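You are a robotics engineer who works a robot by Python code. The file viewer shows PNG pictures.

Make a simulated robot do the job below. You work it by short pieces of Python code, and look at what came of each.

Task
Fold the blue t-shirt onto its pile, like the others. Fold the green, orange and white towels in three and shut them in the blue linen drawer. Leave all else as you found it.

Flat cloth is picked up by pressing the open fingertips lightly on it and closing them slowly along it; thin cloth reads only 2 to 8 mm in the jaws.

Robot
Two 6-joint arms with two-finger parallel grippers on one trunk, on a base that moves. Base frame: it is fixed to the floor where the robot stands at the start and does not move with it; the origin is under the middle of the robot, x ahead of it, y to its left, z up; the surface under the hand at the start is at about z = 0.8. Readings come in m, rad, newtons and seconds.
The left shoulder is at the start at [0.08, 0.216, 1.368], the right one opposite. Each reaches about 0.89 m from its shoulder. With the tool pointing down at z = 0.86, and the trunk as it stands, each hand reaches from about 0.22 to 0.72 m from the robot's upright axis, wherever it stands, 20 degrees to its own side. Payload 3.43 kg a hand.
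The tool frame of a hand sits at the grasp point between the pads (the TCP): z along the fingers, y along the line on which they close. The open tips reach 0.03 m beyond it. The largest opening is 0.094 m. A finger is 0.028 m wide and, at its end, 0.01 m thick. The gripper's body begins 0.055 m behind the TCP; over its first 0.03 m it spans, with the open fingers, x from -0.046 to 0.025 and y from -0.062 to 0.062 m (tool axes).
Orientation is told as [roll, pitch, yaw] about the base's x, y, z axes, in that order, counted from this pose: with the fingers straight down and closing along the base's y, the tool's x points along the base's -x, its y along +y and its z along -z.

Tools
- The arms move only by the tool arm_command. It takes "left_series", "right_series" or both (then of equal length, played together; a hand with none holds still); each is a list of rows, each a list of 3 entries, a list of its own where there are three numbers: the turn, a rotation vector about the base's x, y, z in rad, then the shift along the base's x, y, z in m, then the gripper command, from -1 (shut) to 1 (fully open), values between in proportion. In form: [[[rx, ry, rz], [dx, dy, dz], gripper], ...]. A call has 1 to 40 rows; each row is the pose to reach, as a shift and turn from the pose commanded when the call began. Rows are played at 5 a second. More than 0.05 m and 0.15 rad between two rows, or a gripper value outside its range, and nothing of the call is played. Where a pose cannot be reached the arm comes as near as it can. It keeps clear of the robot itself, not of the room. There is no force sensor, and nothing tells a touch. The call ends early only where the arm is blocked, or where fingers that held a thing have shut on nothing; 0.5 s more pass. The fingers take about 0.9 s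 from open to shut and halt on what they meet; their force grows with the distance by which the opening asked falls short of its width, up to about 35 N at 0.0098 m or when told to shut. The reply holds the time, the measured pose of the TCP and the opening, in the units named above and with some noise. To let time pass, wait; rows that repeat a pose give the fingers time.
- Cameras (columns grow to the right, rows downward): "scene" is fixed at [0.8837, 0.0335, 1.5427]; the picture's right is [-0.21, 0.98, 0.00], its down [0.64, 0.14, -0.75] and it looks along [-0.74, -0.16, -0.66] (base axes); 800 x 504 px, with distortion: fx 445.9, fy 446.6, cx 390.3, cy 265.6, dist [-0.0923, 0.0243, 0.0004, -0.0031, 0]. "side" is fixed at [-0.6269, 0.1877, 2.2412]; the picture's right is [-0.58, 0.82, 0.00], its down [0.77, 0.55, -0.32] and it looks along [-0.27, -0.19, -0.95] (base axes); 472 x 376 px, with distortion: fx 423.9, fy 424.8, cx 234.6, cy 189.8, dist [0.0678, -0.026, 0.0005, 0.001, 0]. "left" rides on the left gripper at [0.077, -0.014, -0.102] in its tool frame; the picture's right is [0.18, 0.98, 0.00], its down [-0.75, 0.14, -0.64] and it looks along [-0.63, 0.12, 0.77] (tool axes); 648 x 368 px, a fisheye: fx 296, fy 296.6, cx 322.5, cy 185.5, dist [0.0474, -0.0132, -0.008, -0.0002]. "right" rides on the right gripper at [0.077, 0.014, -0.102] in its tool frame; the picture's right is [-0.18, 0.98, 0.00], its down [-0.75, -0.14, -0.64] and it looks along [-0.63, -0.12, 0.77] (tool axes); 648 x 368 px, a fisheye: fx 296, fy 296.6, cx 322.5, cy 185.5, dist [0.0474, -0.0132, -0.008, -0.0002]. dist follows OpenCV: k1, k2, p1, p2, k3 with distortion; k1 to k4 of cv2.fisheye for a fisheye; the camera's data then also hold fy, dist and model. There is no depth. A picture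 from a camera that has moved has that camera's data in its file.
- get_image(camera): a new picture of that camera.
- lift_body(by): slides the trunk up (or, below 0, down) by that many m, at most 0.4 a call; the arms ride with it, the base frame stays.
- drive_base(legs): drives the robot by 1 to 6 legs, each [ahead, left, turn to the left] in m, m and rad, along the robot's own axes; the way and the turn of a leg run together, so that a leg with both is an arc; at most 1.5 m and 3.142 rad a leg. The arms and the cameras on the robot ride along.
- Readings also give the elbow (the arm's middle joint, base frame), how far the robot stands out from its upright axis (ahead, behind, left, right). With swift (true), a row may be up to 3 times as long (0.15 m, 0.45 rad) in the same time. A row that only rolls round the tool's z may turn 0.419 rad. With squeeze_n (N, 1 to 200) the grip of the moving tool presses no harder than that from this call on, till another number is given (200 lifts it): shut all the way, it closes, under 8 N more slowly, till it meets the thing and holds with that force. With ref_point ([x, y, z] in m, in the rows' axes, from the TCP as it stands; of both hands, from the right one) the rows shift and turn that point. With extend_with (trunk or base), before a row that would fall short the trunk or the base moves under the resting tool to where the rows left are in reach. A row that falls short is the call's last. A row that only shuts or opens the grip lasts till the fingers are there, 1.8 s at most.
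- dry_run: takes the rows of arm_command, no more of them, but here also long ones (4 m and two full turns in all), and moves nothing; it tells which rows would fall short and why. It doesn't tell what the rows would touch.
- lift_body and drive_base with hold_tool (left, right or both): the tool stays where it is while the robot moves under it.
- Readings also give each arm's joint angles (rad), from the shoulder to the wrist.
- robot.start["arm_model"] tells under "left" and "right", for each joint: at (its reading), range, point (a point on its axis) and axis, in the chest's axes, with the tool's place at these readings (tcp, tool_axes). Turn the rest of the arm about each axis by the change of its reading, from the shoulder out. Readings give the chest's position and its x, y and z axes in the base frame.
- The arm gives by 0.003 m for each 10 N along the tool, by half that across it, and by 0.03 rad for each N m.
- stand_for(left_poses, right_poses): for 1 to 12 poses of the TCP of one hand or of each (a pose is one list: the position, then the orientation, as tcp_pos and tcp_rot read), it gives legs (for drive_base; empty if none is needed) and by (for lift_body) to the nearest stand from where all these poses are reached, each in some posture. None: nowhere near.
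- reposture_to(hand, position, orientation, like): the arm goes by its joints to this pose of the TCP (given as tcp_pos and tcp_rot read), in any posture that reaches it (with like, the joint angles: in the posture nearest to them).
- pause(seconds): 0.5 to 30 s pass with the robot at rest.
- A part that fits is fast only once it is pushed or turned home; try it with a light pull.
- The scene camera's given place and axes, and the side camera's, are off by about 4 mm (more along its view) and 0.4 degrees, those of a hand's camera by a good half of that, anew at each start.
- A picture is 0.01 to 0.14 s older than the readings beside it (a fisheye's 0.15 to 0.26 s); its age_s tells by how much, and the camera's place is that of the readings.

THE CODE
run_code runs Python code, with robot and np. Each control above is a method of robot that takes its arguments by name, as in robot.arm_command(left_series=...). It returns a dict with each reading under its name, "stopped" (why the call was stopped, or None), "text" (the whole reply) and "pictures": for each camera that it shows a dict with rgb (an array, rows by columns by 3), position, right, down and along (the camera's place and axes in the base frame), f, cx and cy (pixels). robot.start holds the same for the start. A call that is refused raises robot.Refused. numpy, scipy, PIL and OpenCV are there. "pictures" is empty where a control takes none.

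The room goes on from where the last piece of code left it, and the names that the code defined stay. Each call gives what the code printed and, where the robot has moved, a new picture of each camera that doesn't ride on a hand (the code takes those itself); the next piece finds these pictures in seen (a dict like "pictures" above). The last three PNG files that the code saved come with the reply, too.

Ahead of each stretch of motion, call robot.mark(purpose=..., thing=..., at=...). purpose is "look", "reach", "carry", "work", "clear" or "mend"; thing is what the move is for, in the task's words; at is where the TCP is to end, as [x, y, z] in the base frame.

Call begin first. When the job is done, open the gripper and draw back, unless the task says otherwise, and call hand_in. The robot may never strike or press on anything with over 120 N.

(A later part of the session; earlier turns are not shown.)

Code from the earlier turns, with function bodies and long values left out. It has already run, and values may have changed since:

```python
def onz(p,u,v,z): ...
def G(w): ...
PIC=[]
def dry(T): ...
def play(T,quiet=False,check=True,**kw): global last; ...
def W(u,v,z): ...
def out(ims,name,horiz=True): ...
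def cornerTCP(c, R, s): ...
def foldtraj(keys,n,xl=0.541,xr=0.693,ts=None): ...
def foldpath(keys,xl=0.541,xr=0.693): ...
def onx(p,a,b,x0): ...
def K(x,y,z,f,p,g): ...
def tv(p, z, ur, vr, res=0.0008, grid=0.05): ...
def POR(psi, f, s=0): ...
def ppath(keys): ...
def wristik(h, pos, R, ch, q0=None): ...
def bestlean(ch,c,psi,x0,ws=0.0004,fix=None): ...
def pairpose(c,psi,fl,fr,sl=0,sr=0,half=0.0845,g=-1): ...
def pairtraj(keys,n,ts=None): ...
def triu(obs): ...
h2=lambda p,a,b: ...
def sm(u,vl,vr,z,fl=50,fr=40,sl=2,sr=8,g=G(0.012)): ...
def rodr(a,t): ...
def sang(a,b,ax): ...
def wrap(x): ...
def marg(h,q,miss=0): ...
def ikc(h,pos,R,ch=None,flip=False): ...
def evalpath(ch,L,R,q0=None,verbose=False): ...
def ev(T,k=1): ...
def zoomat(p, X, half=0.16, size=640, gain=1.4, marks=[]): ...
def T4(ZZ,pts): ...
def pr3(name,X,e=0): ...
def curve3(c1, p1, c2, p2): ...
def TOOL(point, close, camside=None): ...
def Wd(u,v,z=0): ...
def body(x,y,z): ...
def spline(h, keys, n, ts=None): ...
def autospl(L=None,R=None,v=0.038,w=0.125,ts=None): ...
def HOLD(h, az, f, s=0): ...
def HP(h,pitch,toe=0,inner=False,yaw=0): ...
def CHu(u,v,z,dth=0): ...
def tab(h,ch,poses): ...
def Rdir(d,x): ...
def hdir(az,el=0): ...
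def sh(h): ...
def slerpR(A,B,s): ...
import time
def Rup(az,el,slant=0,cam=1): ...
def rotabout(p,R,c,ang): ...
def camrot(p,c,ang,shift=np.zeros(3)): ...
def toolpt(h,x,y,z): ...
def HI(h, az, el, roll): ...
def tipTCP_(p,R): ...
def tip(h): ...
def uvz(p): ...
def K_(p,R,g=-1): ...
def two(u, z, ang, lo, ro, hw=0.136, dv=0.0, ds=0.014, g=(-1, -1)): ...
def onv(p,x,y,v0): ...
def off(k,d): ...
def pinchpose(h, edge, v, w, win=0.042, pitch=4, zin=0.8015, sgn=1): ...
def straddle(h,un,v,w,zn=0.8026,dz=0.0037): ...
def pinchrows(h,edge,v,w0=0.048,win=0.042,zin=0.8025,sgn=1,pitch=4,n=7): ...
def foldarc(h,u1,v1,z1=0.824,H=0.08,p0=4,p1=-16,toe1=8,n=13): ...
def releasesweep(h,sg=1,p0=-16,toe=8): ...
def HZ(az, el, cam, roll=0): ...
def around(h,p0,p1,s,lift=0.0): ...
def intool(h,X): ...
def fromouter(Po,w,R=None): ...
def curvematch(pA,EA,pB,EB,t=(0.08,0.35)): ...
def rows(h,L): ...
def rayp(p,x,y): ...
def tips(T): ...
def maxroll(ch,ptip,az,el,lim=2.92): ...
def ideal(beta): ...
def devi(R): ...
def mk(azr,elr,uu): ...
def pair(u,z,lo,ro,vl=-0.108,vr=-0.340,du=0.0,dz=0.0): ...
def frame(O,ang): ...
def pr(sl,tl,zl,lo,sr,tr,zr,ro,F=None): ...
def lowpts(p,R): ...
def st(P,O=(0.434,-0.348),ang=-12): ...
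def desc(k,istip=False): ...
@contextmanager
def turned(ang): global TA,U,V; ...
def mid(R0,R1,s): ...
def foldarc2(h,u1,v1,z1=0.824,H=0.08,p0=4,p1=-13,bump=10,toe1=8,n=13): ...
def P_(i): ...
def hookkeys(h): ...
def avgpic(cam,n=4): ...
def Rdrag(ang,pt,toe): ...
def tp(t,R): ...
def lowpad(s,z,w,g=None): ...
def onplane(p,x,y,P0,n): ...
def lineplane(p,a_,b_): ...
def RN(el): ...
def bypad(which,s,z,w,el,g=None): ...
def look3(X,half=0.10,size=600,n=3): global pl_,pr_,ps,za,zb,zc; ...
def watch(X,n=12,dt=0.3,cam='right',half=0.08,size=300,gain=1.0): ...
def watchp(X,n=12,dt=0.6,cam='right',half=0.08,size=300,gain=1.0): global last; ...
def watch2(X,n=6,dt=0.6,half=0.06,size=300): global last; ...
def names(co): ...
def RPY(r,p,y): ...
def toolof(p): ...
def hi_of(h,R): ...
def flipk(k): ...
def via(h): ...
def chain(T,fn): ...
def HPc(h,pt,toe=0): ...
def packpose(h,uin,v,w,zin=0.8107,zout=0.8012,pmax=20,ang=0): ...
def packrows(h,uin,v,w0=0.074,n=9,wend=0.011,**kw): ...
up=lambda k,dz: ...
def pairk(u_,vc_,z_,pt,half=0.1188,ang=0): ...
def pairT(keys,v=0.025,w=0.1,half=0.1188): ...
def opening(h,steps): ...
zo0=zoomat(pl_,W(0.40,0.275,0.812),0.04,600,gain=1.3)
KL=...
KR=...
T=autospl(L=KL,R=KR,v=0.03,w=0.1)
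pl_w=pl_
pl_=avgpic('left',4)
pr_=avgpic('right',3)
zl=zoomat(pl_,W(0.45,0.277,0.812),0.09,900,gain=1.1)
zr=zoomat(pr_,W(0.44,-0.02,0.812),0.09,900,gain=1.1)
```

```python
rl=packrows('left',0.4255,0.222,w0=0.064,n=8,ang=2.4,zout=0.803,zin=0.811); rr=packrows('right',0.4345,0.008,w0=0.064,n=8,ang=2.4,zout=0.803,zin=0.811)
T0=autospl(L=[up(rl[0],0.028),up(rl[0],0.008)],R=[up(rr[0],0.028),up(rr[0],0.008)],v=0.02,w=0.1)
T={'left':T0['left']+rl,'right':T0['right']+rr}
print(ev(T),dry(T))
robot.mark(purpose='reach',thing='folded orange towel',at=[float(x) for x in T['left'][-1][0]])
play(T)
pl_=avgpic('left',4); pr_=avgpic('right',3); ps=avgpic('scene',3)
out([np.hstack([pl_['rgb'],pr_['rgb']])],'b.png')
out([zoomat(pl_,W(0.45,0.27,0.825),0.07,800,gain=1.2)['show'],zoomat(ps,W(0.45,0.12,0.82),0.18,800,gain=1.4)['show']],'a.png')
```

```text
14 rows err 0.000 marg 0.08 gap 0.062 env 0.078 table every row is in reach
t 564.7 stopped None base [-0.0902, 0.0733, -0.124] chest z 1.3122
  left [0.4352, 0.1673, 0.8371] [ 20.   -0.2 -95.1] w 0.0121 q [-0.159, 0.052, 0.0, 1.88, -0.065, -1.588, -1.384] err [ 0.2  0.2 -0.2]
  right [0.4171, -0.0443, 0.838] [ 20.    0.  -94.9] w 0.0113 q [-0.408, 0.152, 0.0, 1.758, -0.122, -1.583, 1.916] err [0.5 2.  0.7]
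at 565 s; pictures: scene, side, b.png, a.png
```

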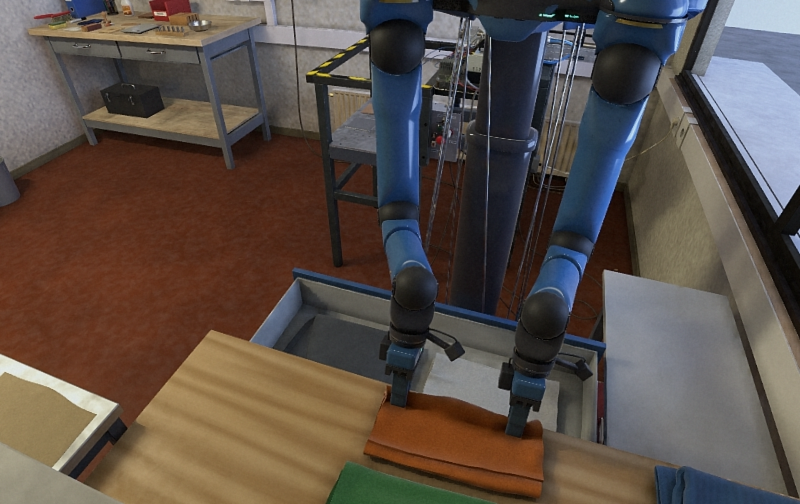

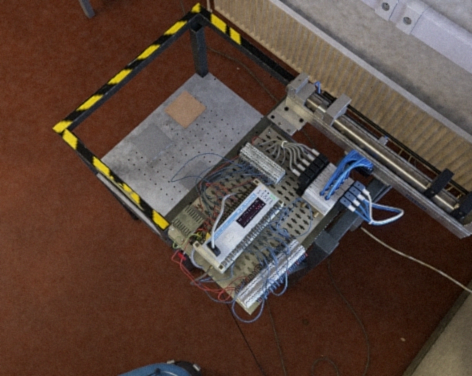

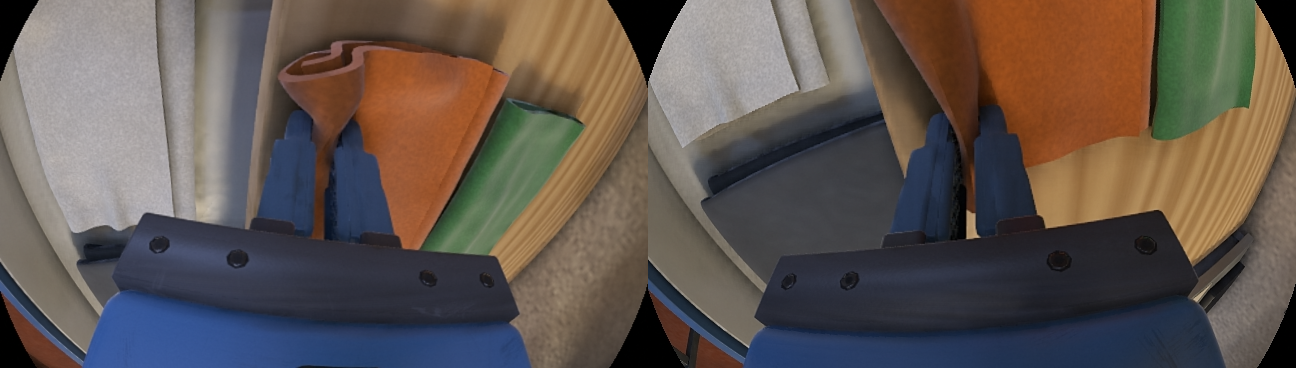

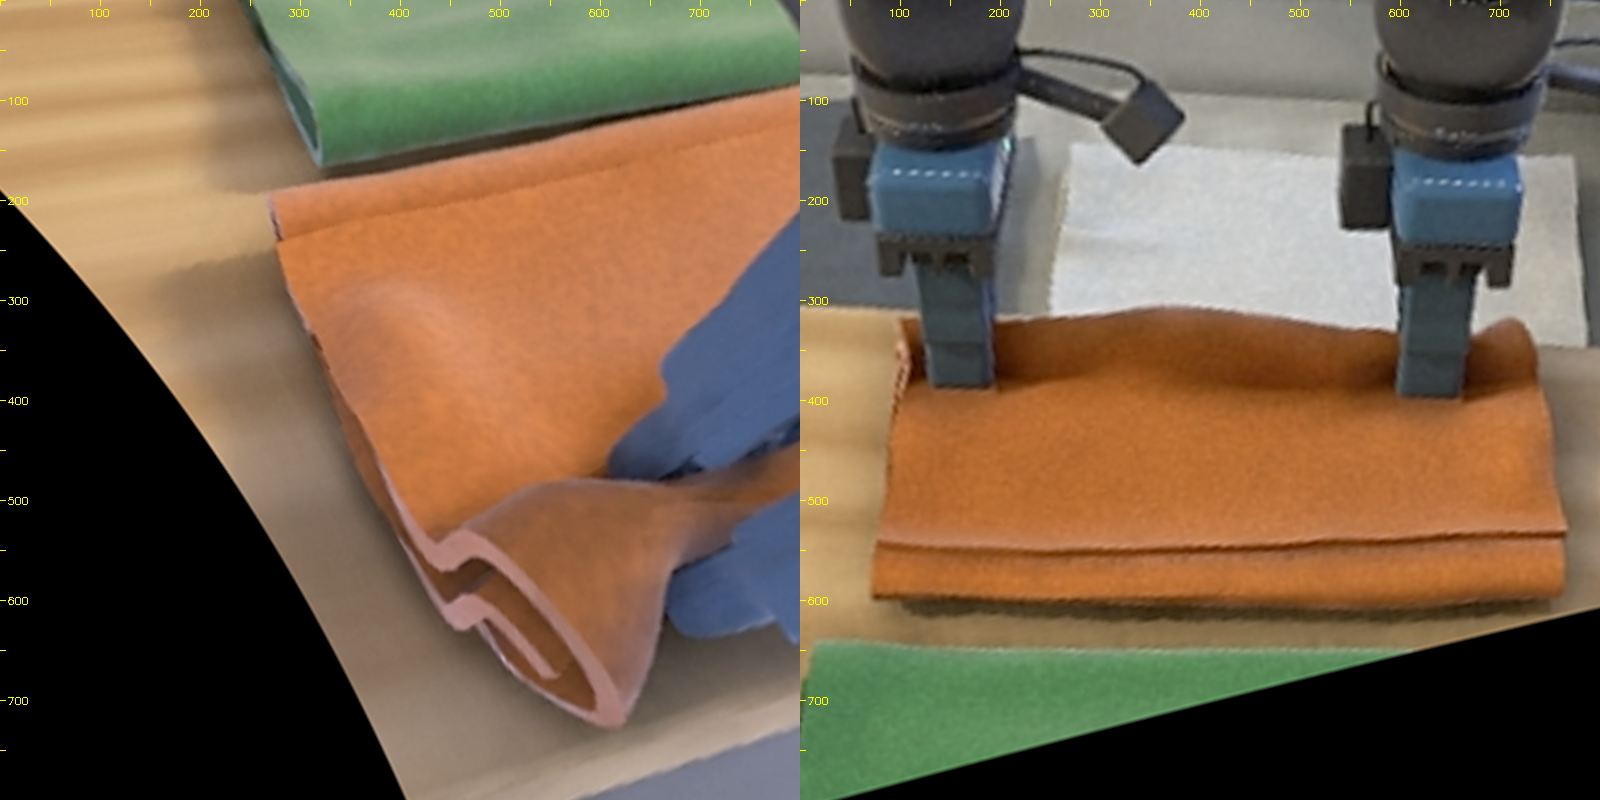

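```python
tl,tr_=tip('left'),tip('right'); half=np.linalg.norm(tl-tr_)/2; print(uvz(tl),uvz(tr_),half)
T=pairT([(0.426,0.115,0.84,22,2.4),(0.448,0.116,0.89,27,2),(0.468,0.118,0.93,31,1.5),(0.455,0.124,0.952,33,1),(0.39,0.145,0.948,33,0.3),(0.33,0.165,0.915,32,0)],v=0.019,half=half)
print(ev(T),dry(T))
robot.mark(purpose='carry',thing='folded orange towel into the drawer',at=[float(x) for x in W(0.24,0.275,0.73)])
play(T)
time.sleep(1.0)
pl_=avgpic('left',2); pr_=avgpic('right',2); ps=avgpic('scene',2)
out([np.hstack([pl_['rgb'],pr_['rgb']])],'b.png')
out([zoomat(pl_,W(0.335,0.31,0.87),0.08,800,gain=1.3)['show'],zoomat(ps,W(0.33,0.17,0.86),0.19,800,gain=1.5)['show']],'a.png')
```

```text
[0.42  0.222 0.809] [0.429 0.008 0.809] 0.10709458436354286
16 rows err 0.000 marg 0.11 gap 0.062 env 0.094 table every row is in reach
t 568.5 stopped None base [-0.0902, 0.0733, -0.124] chest z 1.3122
  left [0.3478, 0.2304, 0.9395] [ 31.8  -0.2 -97.4] w 0.0109 q [-0.016, -0.232, 0.0, 2.454, -0.005, -1.667, -1.557] err [ 1.5  0.7 -0.9]
  right [0.3194, 0.0189, 0.9407] [ 31.9  -0.2 -97.1] w 0.0105 q [-0.757, 0.002, 0.0, 2.229, -0.382, -1.789, 2.155] err [0.5 1.7 0.3]
at 570 s; pictures: scene, side, b.png, a.png
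```

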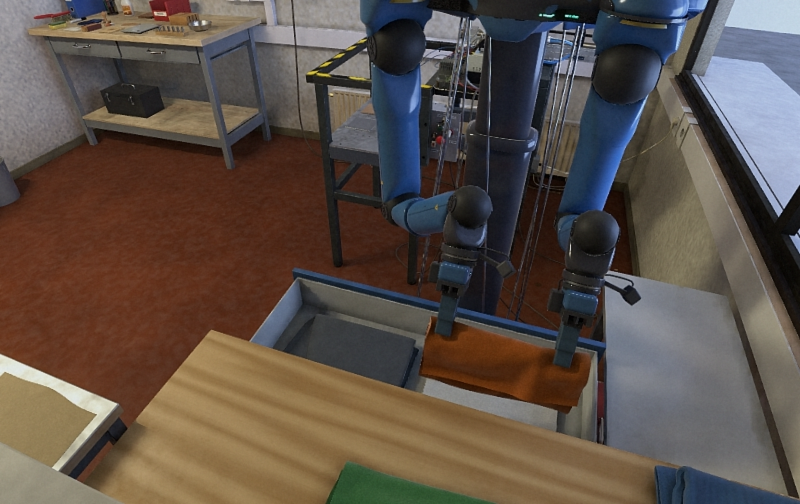

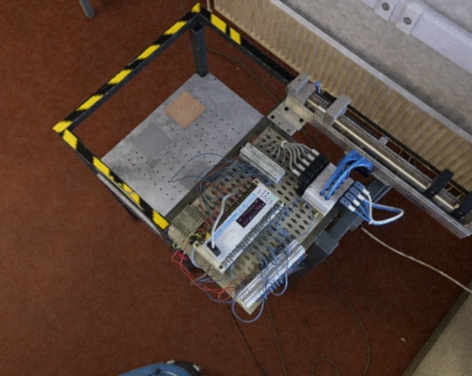

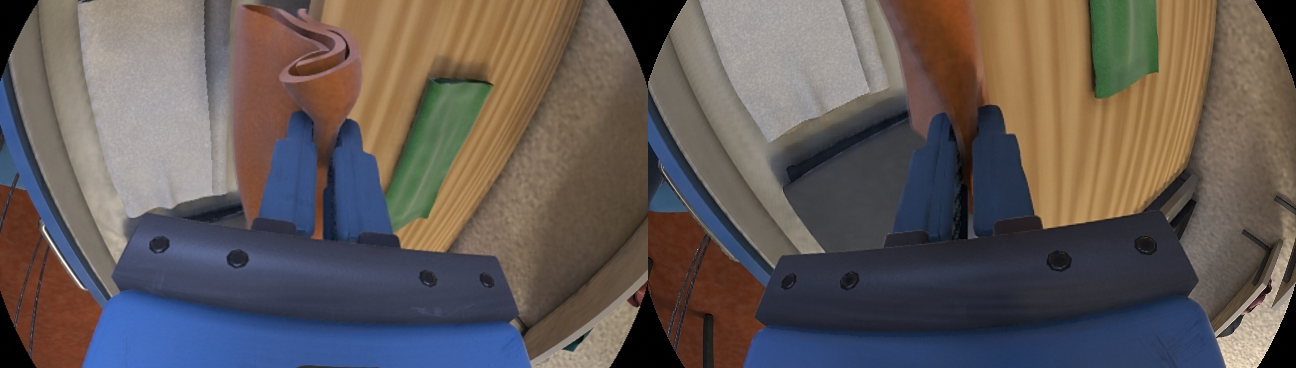

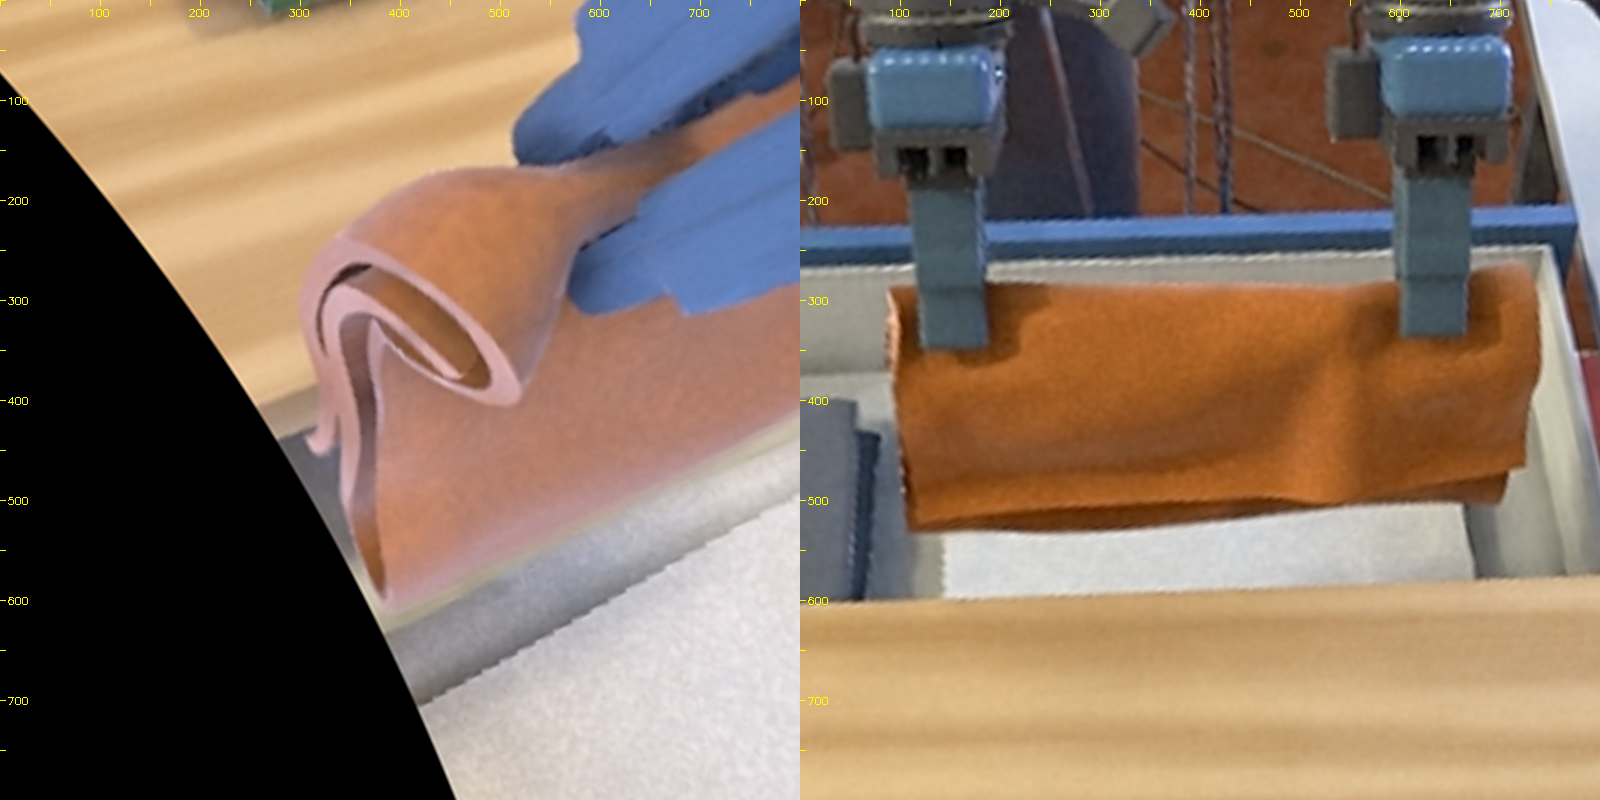

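```python
vcD=0.168
T=pairT([(0.338,vcD,0.86,31),(0.35,vcD,0.822,29),(0.353,vcD,0.80,28),(0.336,vcD,0.78,25),(0.306,vcD,0.762,20),(0.271,vcD,0.738,14),(0.247,vcD,0.716,9),(0.236,vcD,0.701,7)],v=0.014,half=half)
print(ev(T),dry(T))
robot.mark(purpose='carry',thing='folded orange towel into the drawer',at=[float(x) for x in T['left'][-1][0]])
play(T)
pl_=avgpic('left',3); pr_=avgpic('right',3); ps=avgpic('scene',2)
out([np.hstack([pl_['rgb'],pr_['rgb']])],'b.png')
out([zoomat(pl_,W(0.27,0.32,0.69),0.10,800,gain=1.3)['show'],zoomat(ps,W(0.27,0.17,0.69),0.2,800,gain=1.6)['show']],'a.png')
```

```text
19 rows err 0.000 marg 0.14 gap 0.062 env 0.057 cart every row is in reach
t 575.1 stopped None base [-0.0902, 0.0733, -0.124] chest z 1.3122
  left [0.2661, 0.2438, 0.7299] [  7.   -0.1 -97.4] w 0.0109 q [-0.005, -0.351, 0.0, 1.958, 0.002, -1.484, -1.567] err [ 0.5  0.7 -0.9]
  right [0.2384, 0.0325, 0.7308] [  7.    0.2 -97.3] w 0.0105 q [-0.757, -0.115, 0.0, 1.761, -0.08, -1.553, 2.325] err [0.2 1.8 0. ]
at 575 s; pictures: scene, side, b.png, a.png
```

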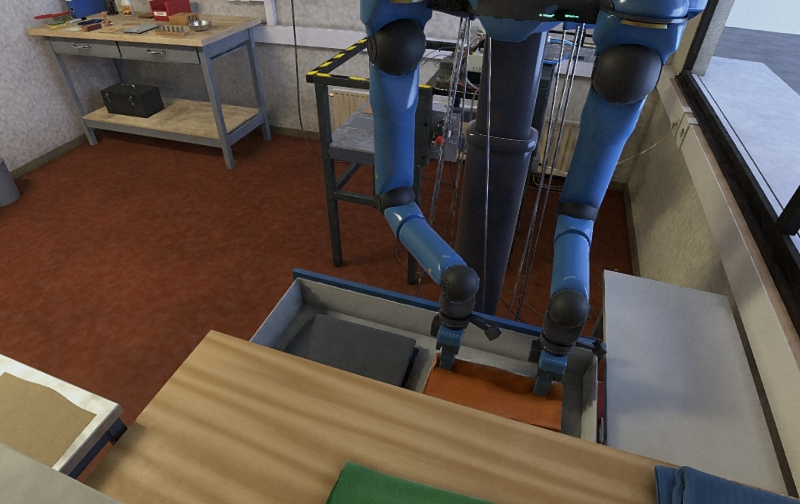

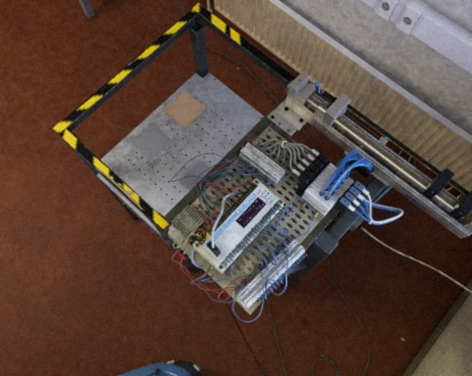

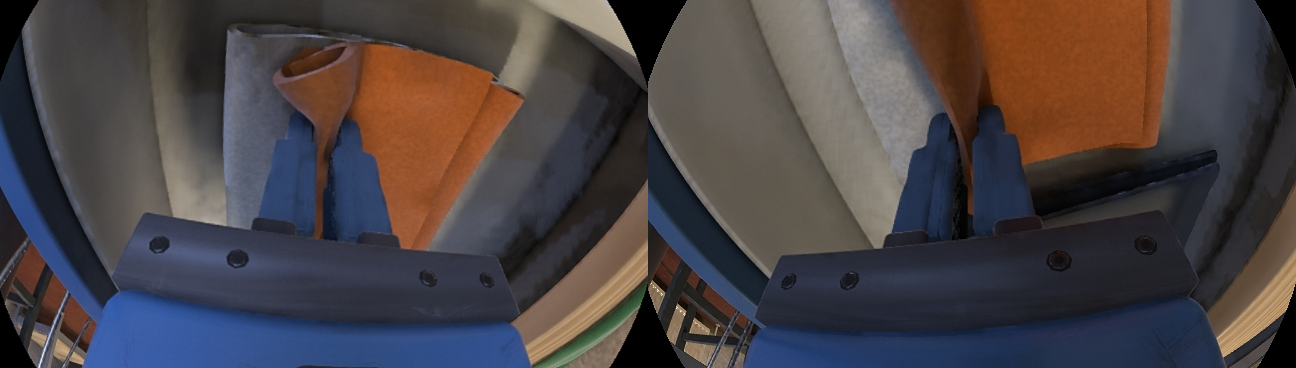

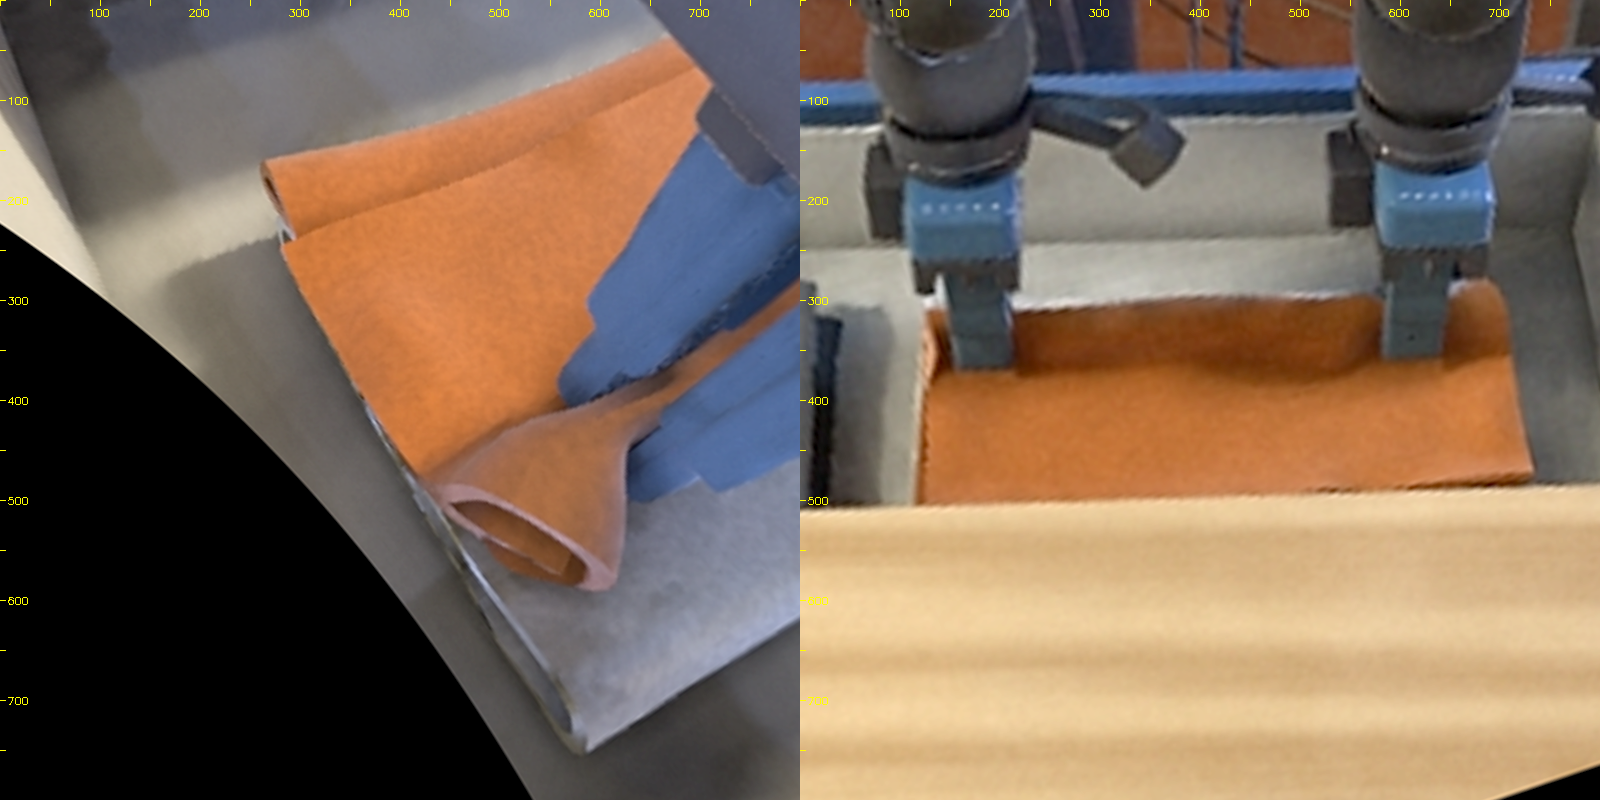

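```python
steps=[(-0.002,0.001,0.024),(-0.007,0.002,0.044),(-0.011,0.003,0.066),(-0.012,0.004,0.086),(-0.012,0.005,0.088)]
T={h:opening(h,steps) for h in ('left','right')}
robot.mark(purpose='clear',thing='folded orange towel',at=[float(x) for x in T['left'][-1][0]])
play(T)
pl_=avgpic('left',2); pr_=avgpic('right',2)
out([np.hstack([pl_['rgb'],pr_['rgb']])],'b.png')
out([zoomat(pl_,W(0.26,0.32,0.69),0.10,800,gain=1.3)['show']],'a.png')
```

```text
t 576.7 stopped None base [-0.0902, 0.0733, -0.124] chest z 1.3122
  left [0.2543, 0.2454, 0.7347] [  7.2  -0.1 -97.4] w 0.0881 q [-0.005, -0.387, 0.0, 1.997, 0.002, -1.485, -1.567] err [ 0.6  0.8 -1.1]
  right [0.2262, 0.0339, 0.7356] [  7.   -0.4 -97.2] w 0.0877 q [-0.789, -0.138, 0.0, 1.796, -0.091, -1.576, 2.354] err [-0.1  1.7 -0.2]
at 577 s; pictures: scene, side, b.png, a.png
```

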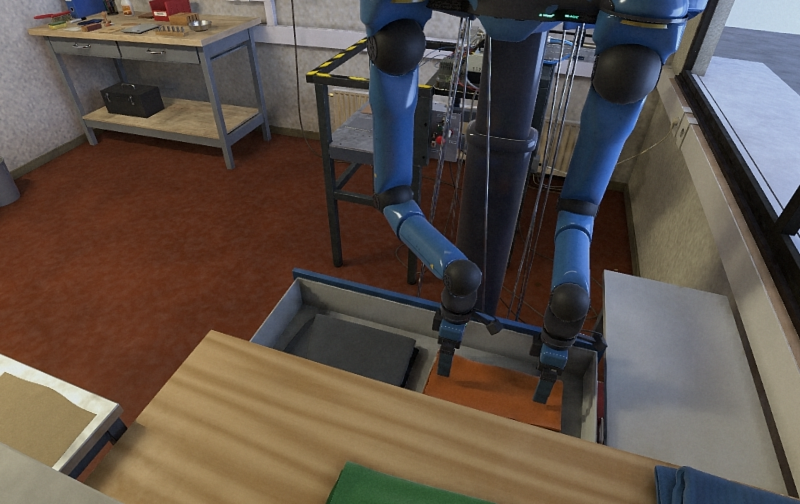

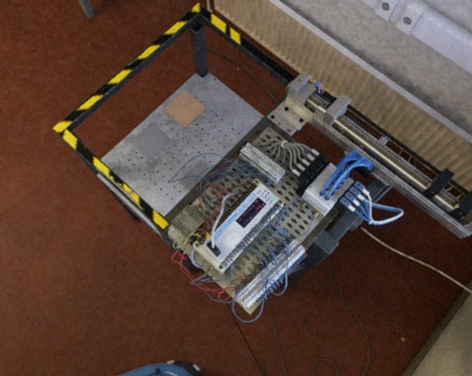

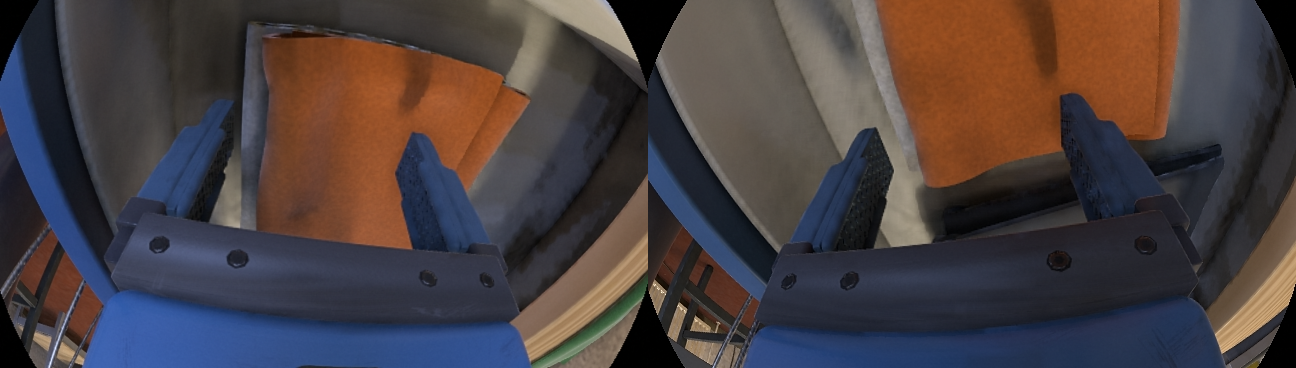

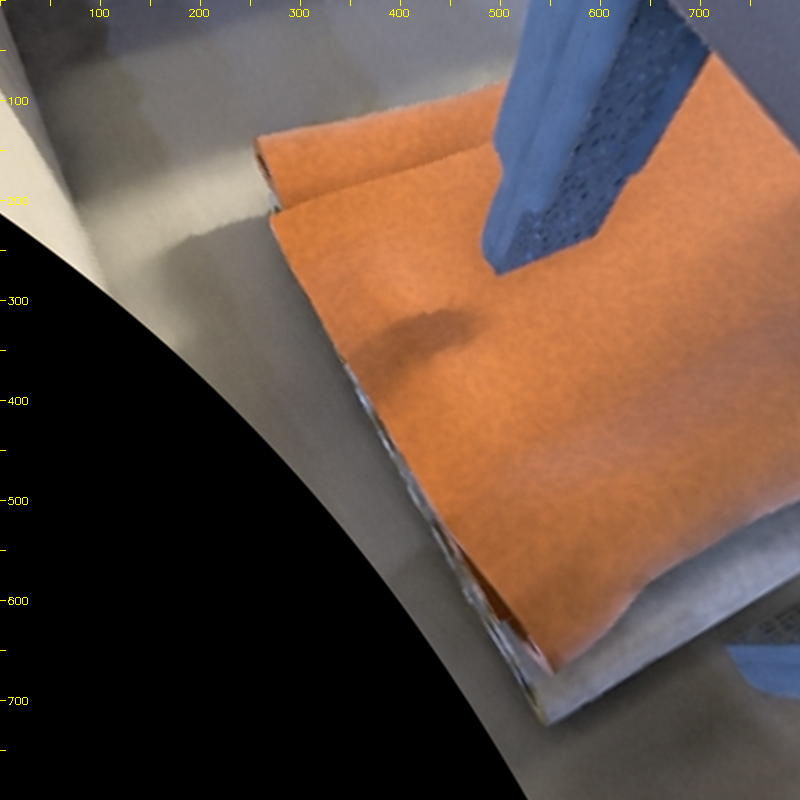

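```python
KL=[K_(W(0.232,0.275,0.755),HPc('left',9),G(0.08)),K_(W(0.27,0.268,0.825),HPc('left',15),G(0.076)),K_(W(0.36,0.252,0.872),HPc('left',18),G(0.074)),K_(W(0.57,0.232,0.872),HPc('left',14),G(0.074))]
KR=[K_(W(0.232,0.061,0.755),HPc('right',9),G(0.08)),K_(W(0.27,0.05,0.825),HPc('right',15),G(0.076)),K_(W(0.363,0.026,0.872),HPc('right',18),G(0.074)),K_(W(0.577,-0.003,0.872),HPc('right',14),G(0.074))]
T=autospl(L=KL,R=KR,v=0.034,w=0.1); print(ev(T),dry(T))
robot.mark(purpose='reach',thing='folded green towel',at=[float(x) for x in T['left'][-1][0]])
play(T)
pl_=avgpic('left',4); pr_=avgpic('right',3); ps=avgpic('scene',3)
zl=zoomat(pl_,W(0.63,0.262,0.812),0.09,900,gain=1.1); zr=zoomat(pr_,W(0.62,-0.03,0.812),0.09,900,gain=1.1)
out([zl['show'],zr['show']],'a.png')
out([tv(PIC[142],0.809,(0.45,0.78),(0.10,0.30),0.0005),tv(PIC[143],0.809,(0.45,0.78),(-0.08,0.12),0.0005),zoomat(ps,W(0.26,0.17,0.70),0.18,660,gain=1.5)['show']],'b.png') if tv(PIC[142],0.809,(0.45,0.78),(0.10,0.30),0.0005).shape[0]==660 else out([tv(PIC[142],0.809,(0.45,0.78),(0.10,0.30),0.0005),tv(PIC[143],0.809,(0.45,0.78),(-0.08,0.12),0.0005)],'b.png')
```

```text
14 rows err 0.000 marg 0.13 gap 0.062 env 0.082 cart every row is in reach
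t 580.1 stopped None base [-0.0902, 0.0733, -0.124] chest z 1.3122
  left [0.5879, 0.1586, 0.9005] [ 14.1  -0.2 -97.3] w 0.0749 q [-0.082, 0.565, 0.0, 1.353, -0.016, -1.674, -1.492] err [ 0.1  0.5 -0.6]
  right [0.5638, -0.0745, 0.9017] [ 13.8   0.1 -97.4] w 0.0745 q [-0.274, 0.644, 0.0, 1.218, -0.065, -1.63, 1.834] err [-0.9  1.4  0.6]
at 580 s; pictures: scene, side, a.png, b.png
```

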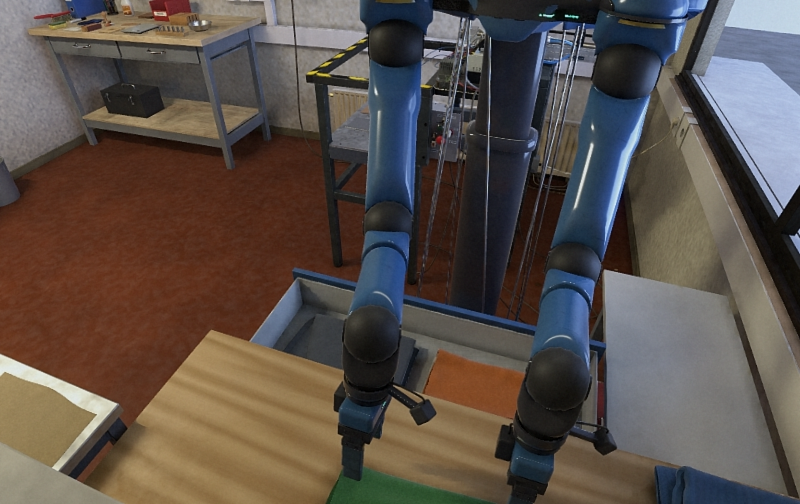

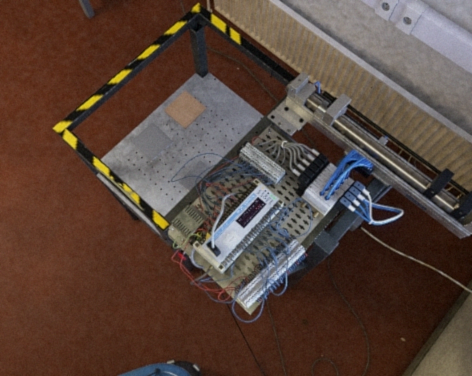

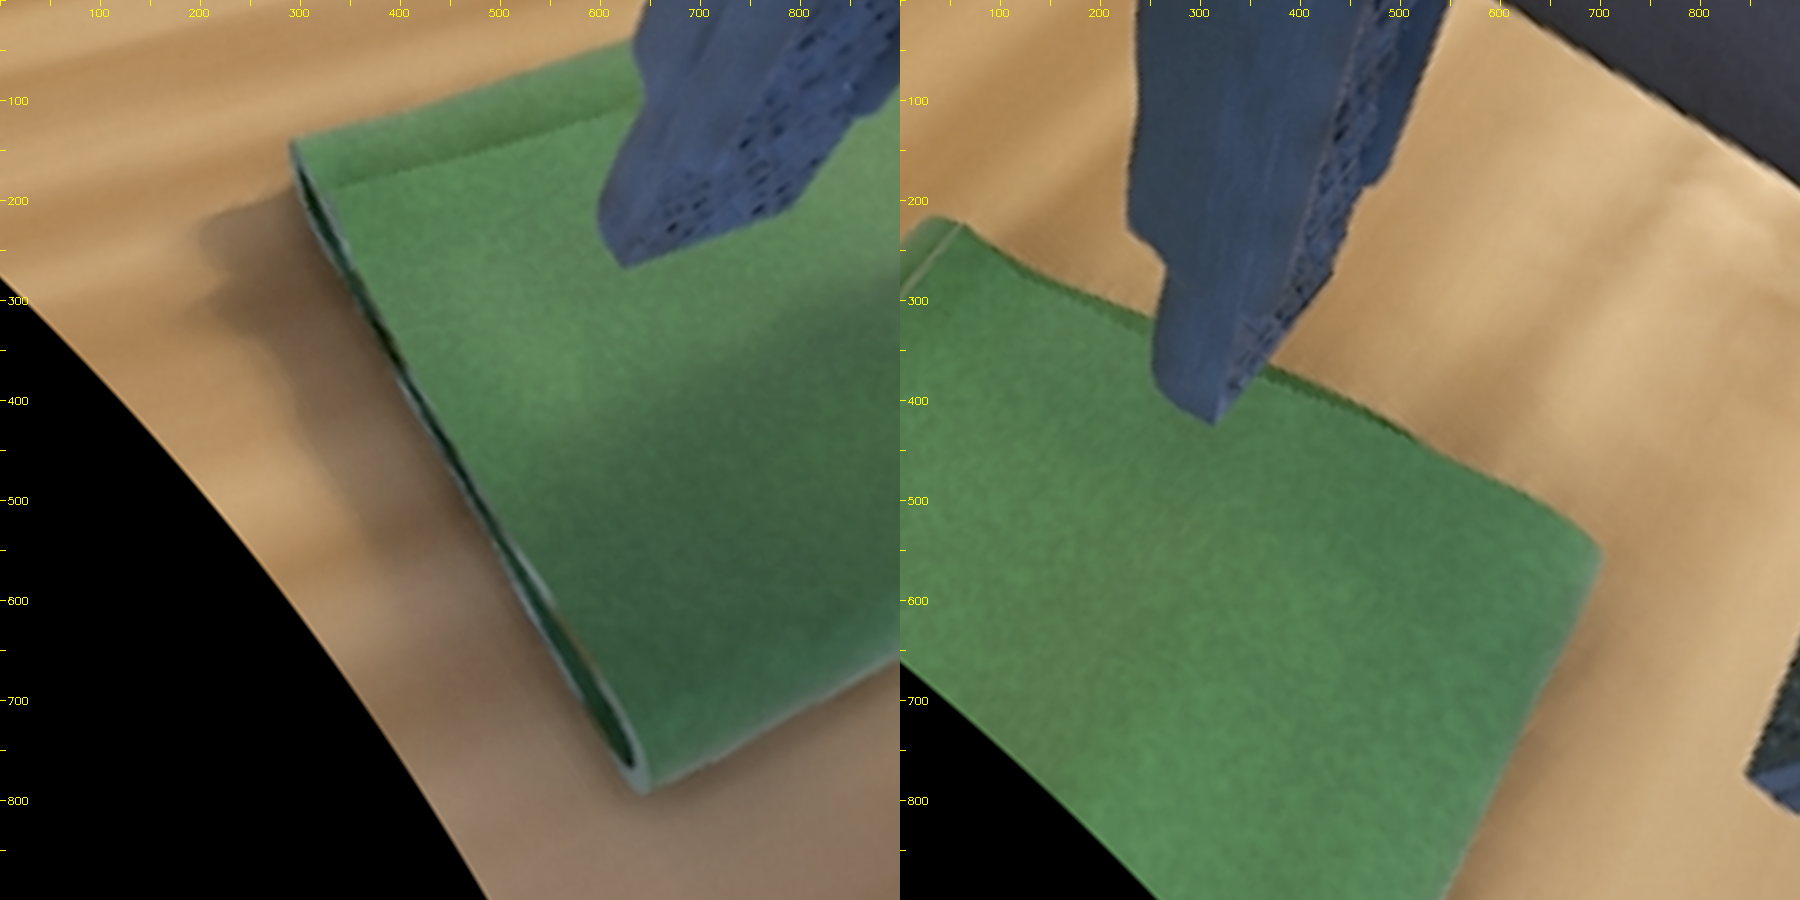

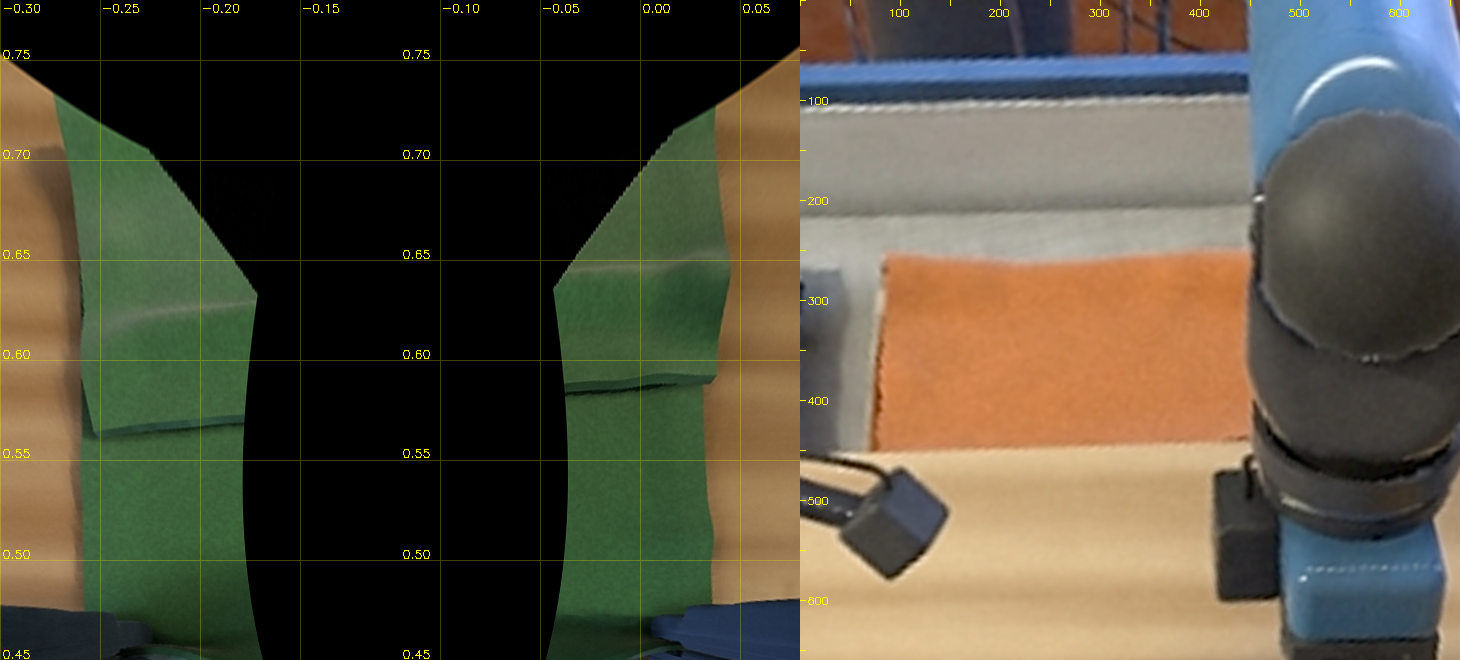

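```python
print('L nose',uvz(onz(zl,642,795,0.808)),uvz(onz(zl,895,660,0.808)),'R nose',uvz(onz(zr,703,555,0.81)),uvz(onz(zr,545,895,0.81)))
print('L far',uvz(onz(zl,292,143,0.818)),'L T end',uvz(onz(zl,328,192,0.822)),'R far',uvz(onz(zr,30,216,0.818)),'L edge',uvz(onz(zl,500,545,0.812)),'R edge',uvz(onz(zr,520,442,0.8125)))
z168=zoomat(PIC[168],W(0.64,-0.033,0.812),0.1,700,gain=1.3)
out([z168['show'],zoomat(ps,W(0.6,-0.02,0.812),0.07,700,gain=1.8)['show']],'a.png')
```

```text
L nose [0.555 0.26  0.808] [0.557 0.206 0.808] R nose [ 0.567 -0.036  0.81 ] [0.564 0.034 0.81 ]
L far [0.72  0.262 0.818] L T end [0.697 0.261 0.822] R far [ 0.73  -0.032  0.818] L edge [0.607 0.262 0.812] R edge [ 0.609 -0.038  0.812]
at 580 s; pictures: a.png
```

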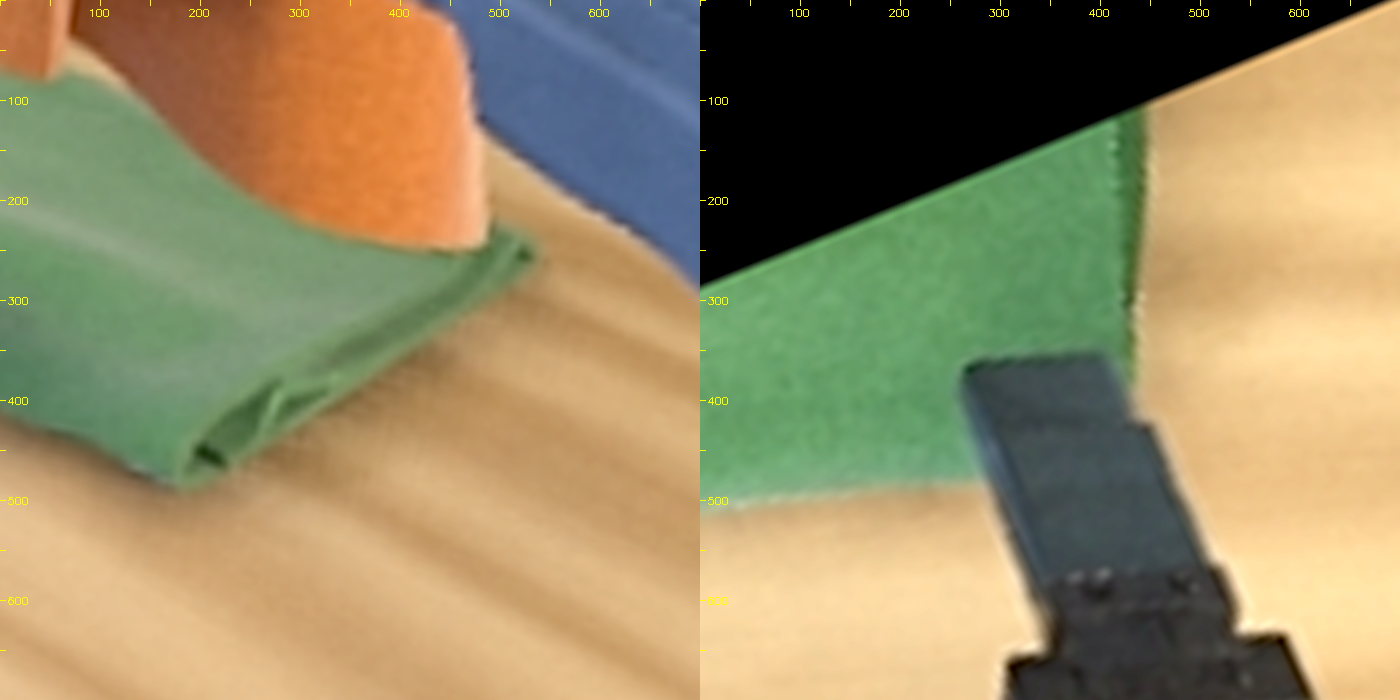

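```python
rl=packrows('left',0.611,0.230,w0=0.068,n=9,ang=2.3); rr=packrows('right',0.6225,-0.005,w0=0.069,n=9,ang=2.3)
T0=autospl(L=[up(rl[0],0.028),up(rl[0],0.008)],R=[up(rr[0],0.028),up(rr[0],0.008)],v=0.02,w=0.1)
T={'left':T0['left']+rl,'right':T0['right']+rr}
print(ev(T),dry(T))
robot.mark(purpose='reach',thing='folded green towel',at=[float(x) for x in T['left'][-1][0]])
play(T)
pl_=avgpic('left',4); pr_=avgpic('right',3); ps=avgpic('scene',3)
out([np.hstack([pl_['rgb'],pr_['rgb']])],'b.png')
out([zoomat(pl_,W(0.62,0.26,0.825),0.055,800,gain=1.8)['show'],zoomat(ps,W(0.62,-0.02,0.83),0.06,800,gain=1.9)['show']],'a.png')
```

```text
15 rows err 0.000 marg 0.36 gap 0.083 env 0.069 table every row is in reach
t 583.6 stopped None base [-0.0902, 0.0733, -0.124] chest z 1.3122
  left [0.6199, 0.1521, 0.8379] [ 20.   -0.3 -95. ] w 0.0109 q [-0.089, 0.581, 0.0, 1.108, -0.04, -1.342, -1.438] err [-0.1  0.8  0.9]
  right [0.6012, -0.0807, 0.839] [ 20.2   0.2 -95.1] w 0.0117 q [-0.258, 0.686, 0.0, 0.925, -0.075, -1.267, 1.801] err [-0.2  2.5  2. ]
at 584 s; pictures: scene, side, b.png, a.png
```

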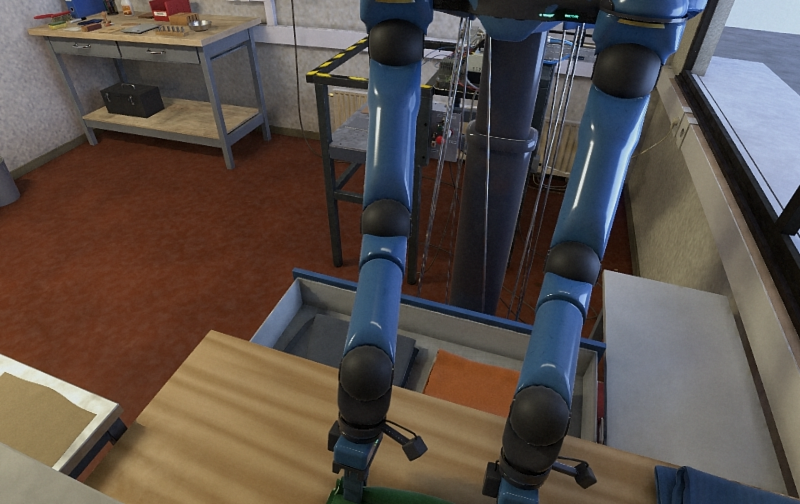

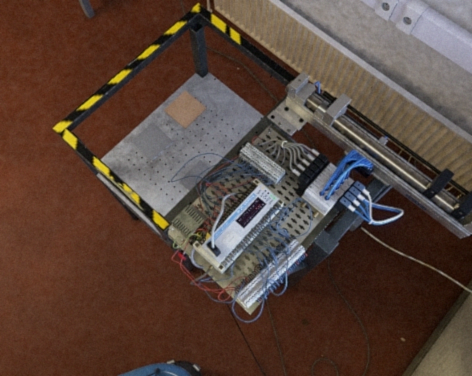

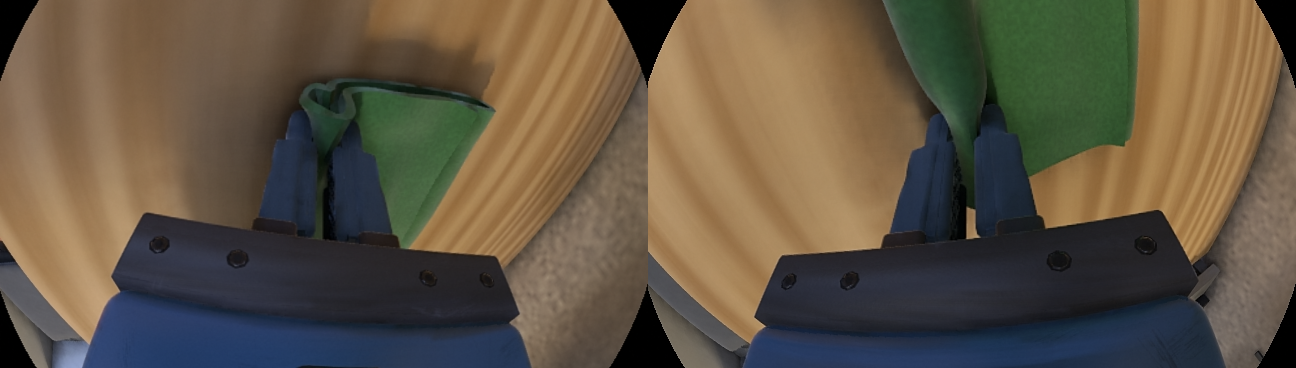

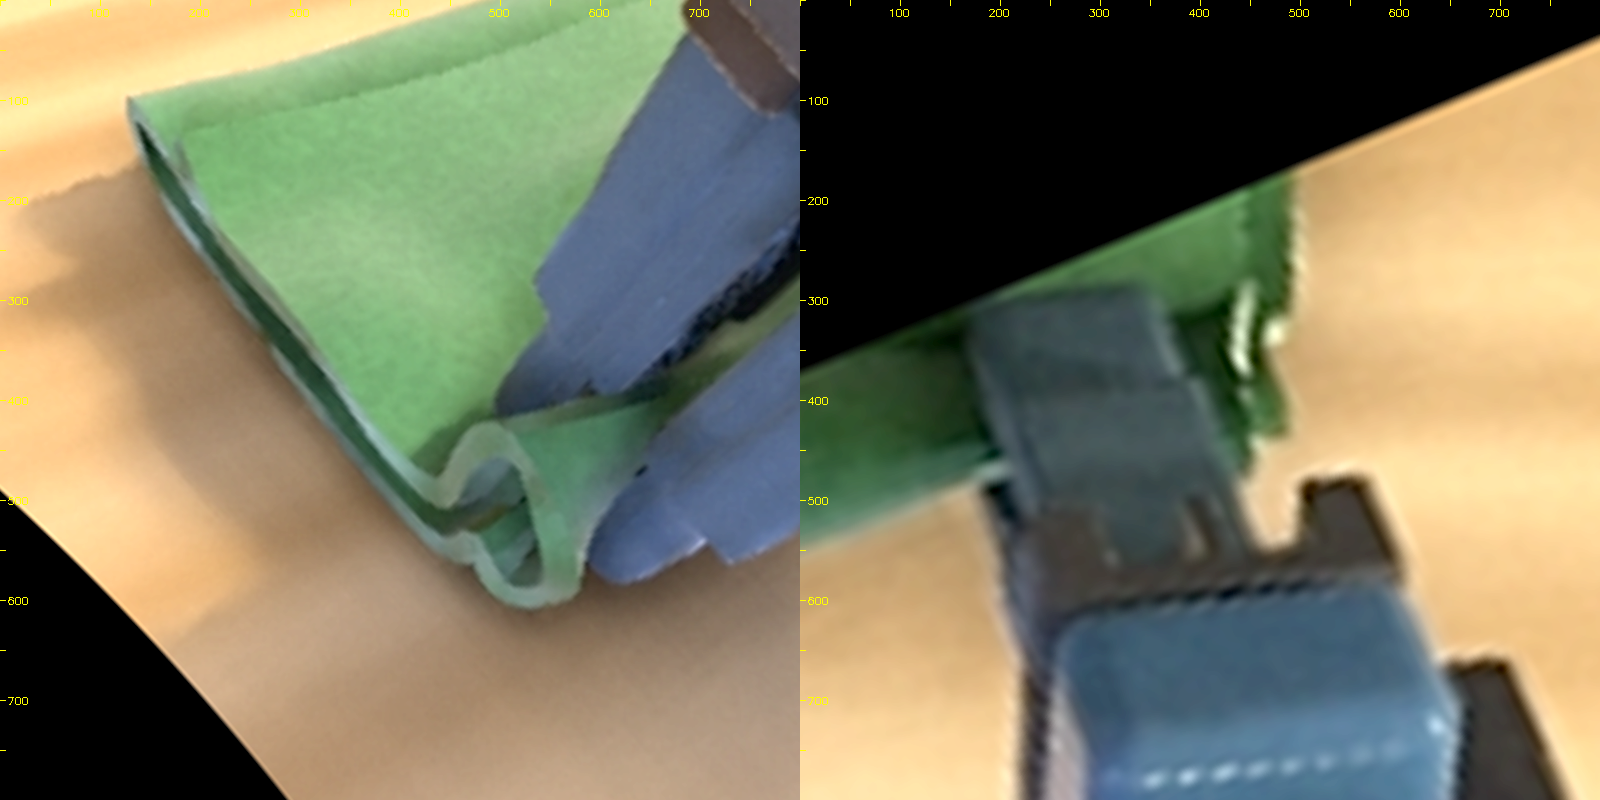

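```python
tl,tr_=tip('left'),tip('right'); half=np.linalg.norm(tl-tr_)/2; print(uvz(tl),uvz(tr_),half)
T=pairT([(0.613,0.1125,0.84,22,2.6),(0.636,0.113,0.89,27,2.2),(0.655,0.114,0.93,31,1.8),(0.64,0.118,0.953,33,1.4),(0.55,0.135,0.955,34,0.8),(0.42,0.16,0.948,34,0.3),(0.335,0.175,0.915,32,0)],v=0.021,half=half)
print(ev(T),dry(T))
robot.mark(purpose='carry',thing='folded green towel into the drawer',at=[float(x) for x in W(0.24,0.293,0.75)])
play(T)
time.sleep(1.0)
pl_=avgpic('left',2); pr_=avgpic('right',2); ps=avgpic('scene',2)
out([np.hstack([pl_['rgb'],pr_['rgb']])],'b.png')
zl=zoomat(pl_,W(0.335,0.32,0.87),0.08,800,gain=1.5)
out([zl['show'],zoomat(ps,W(0.33,0.17,0.86),0.19,800,gain=1.6)['show']],'a.png')
```

```text
[0.606 0.23  0.809] [ 0.617 -0.005  0.809] 0.11764060735987383
23 rows err 0.000 marg 0.13 gap 0.083 env 0.089 table every row is in reach
t 589.3 stopped None base [-0.0902, 0.0733, -0.124] chest z 1.3122
  left [0.3536, 0.2503, 0.9401] [ 32.   -0.2 -97.3] w 0.0105 q [0.072, -0.22, 0.0, 2.443, 0.04, -1.667, -1.625] err [-0.3  0.9 -0.3]
  right [0.3239, 0.0176, 0.9406] [ 32.2  -0.1 -97.3] w 0.0109 q [-0.745, 0.007, 0.0, 2.218, -0.379, -1.778, 2.152] err [0.1 1.5 0.2]
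at 590 s; pictures: scene, side, b.png, a.png
```

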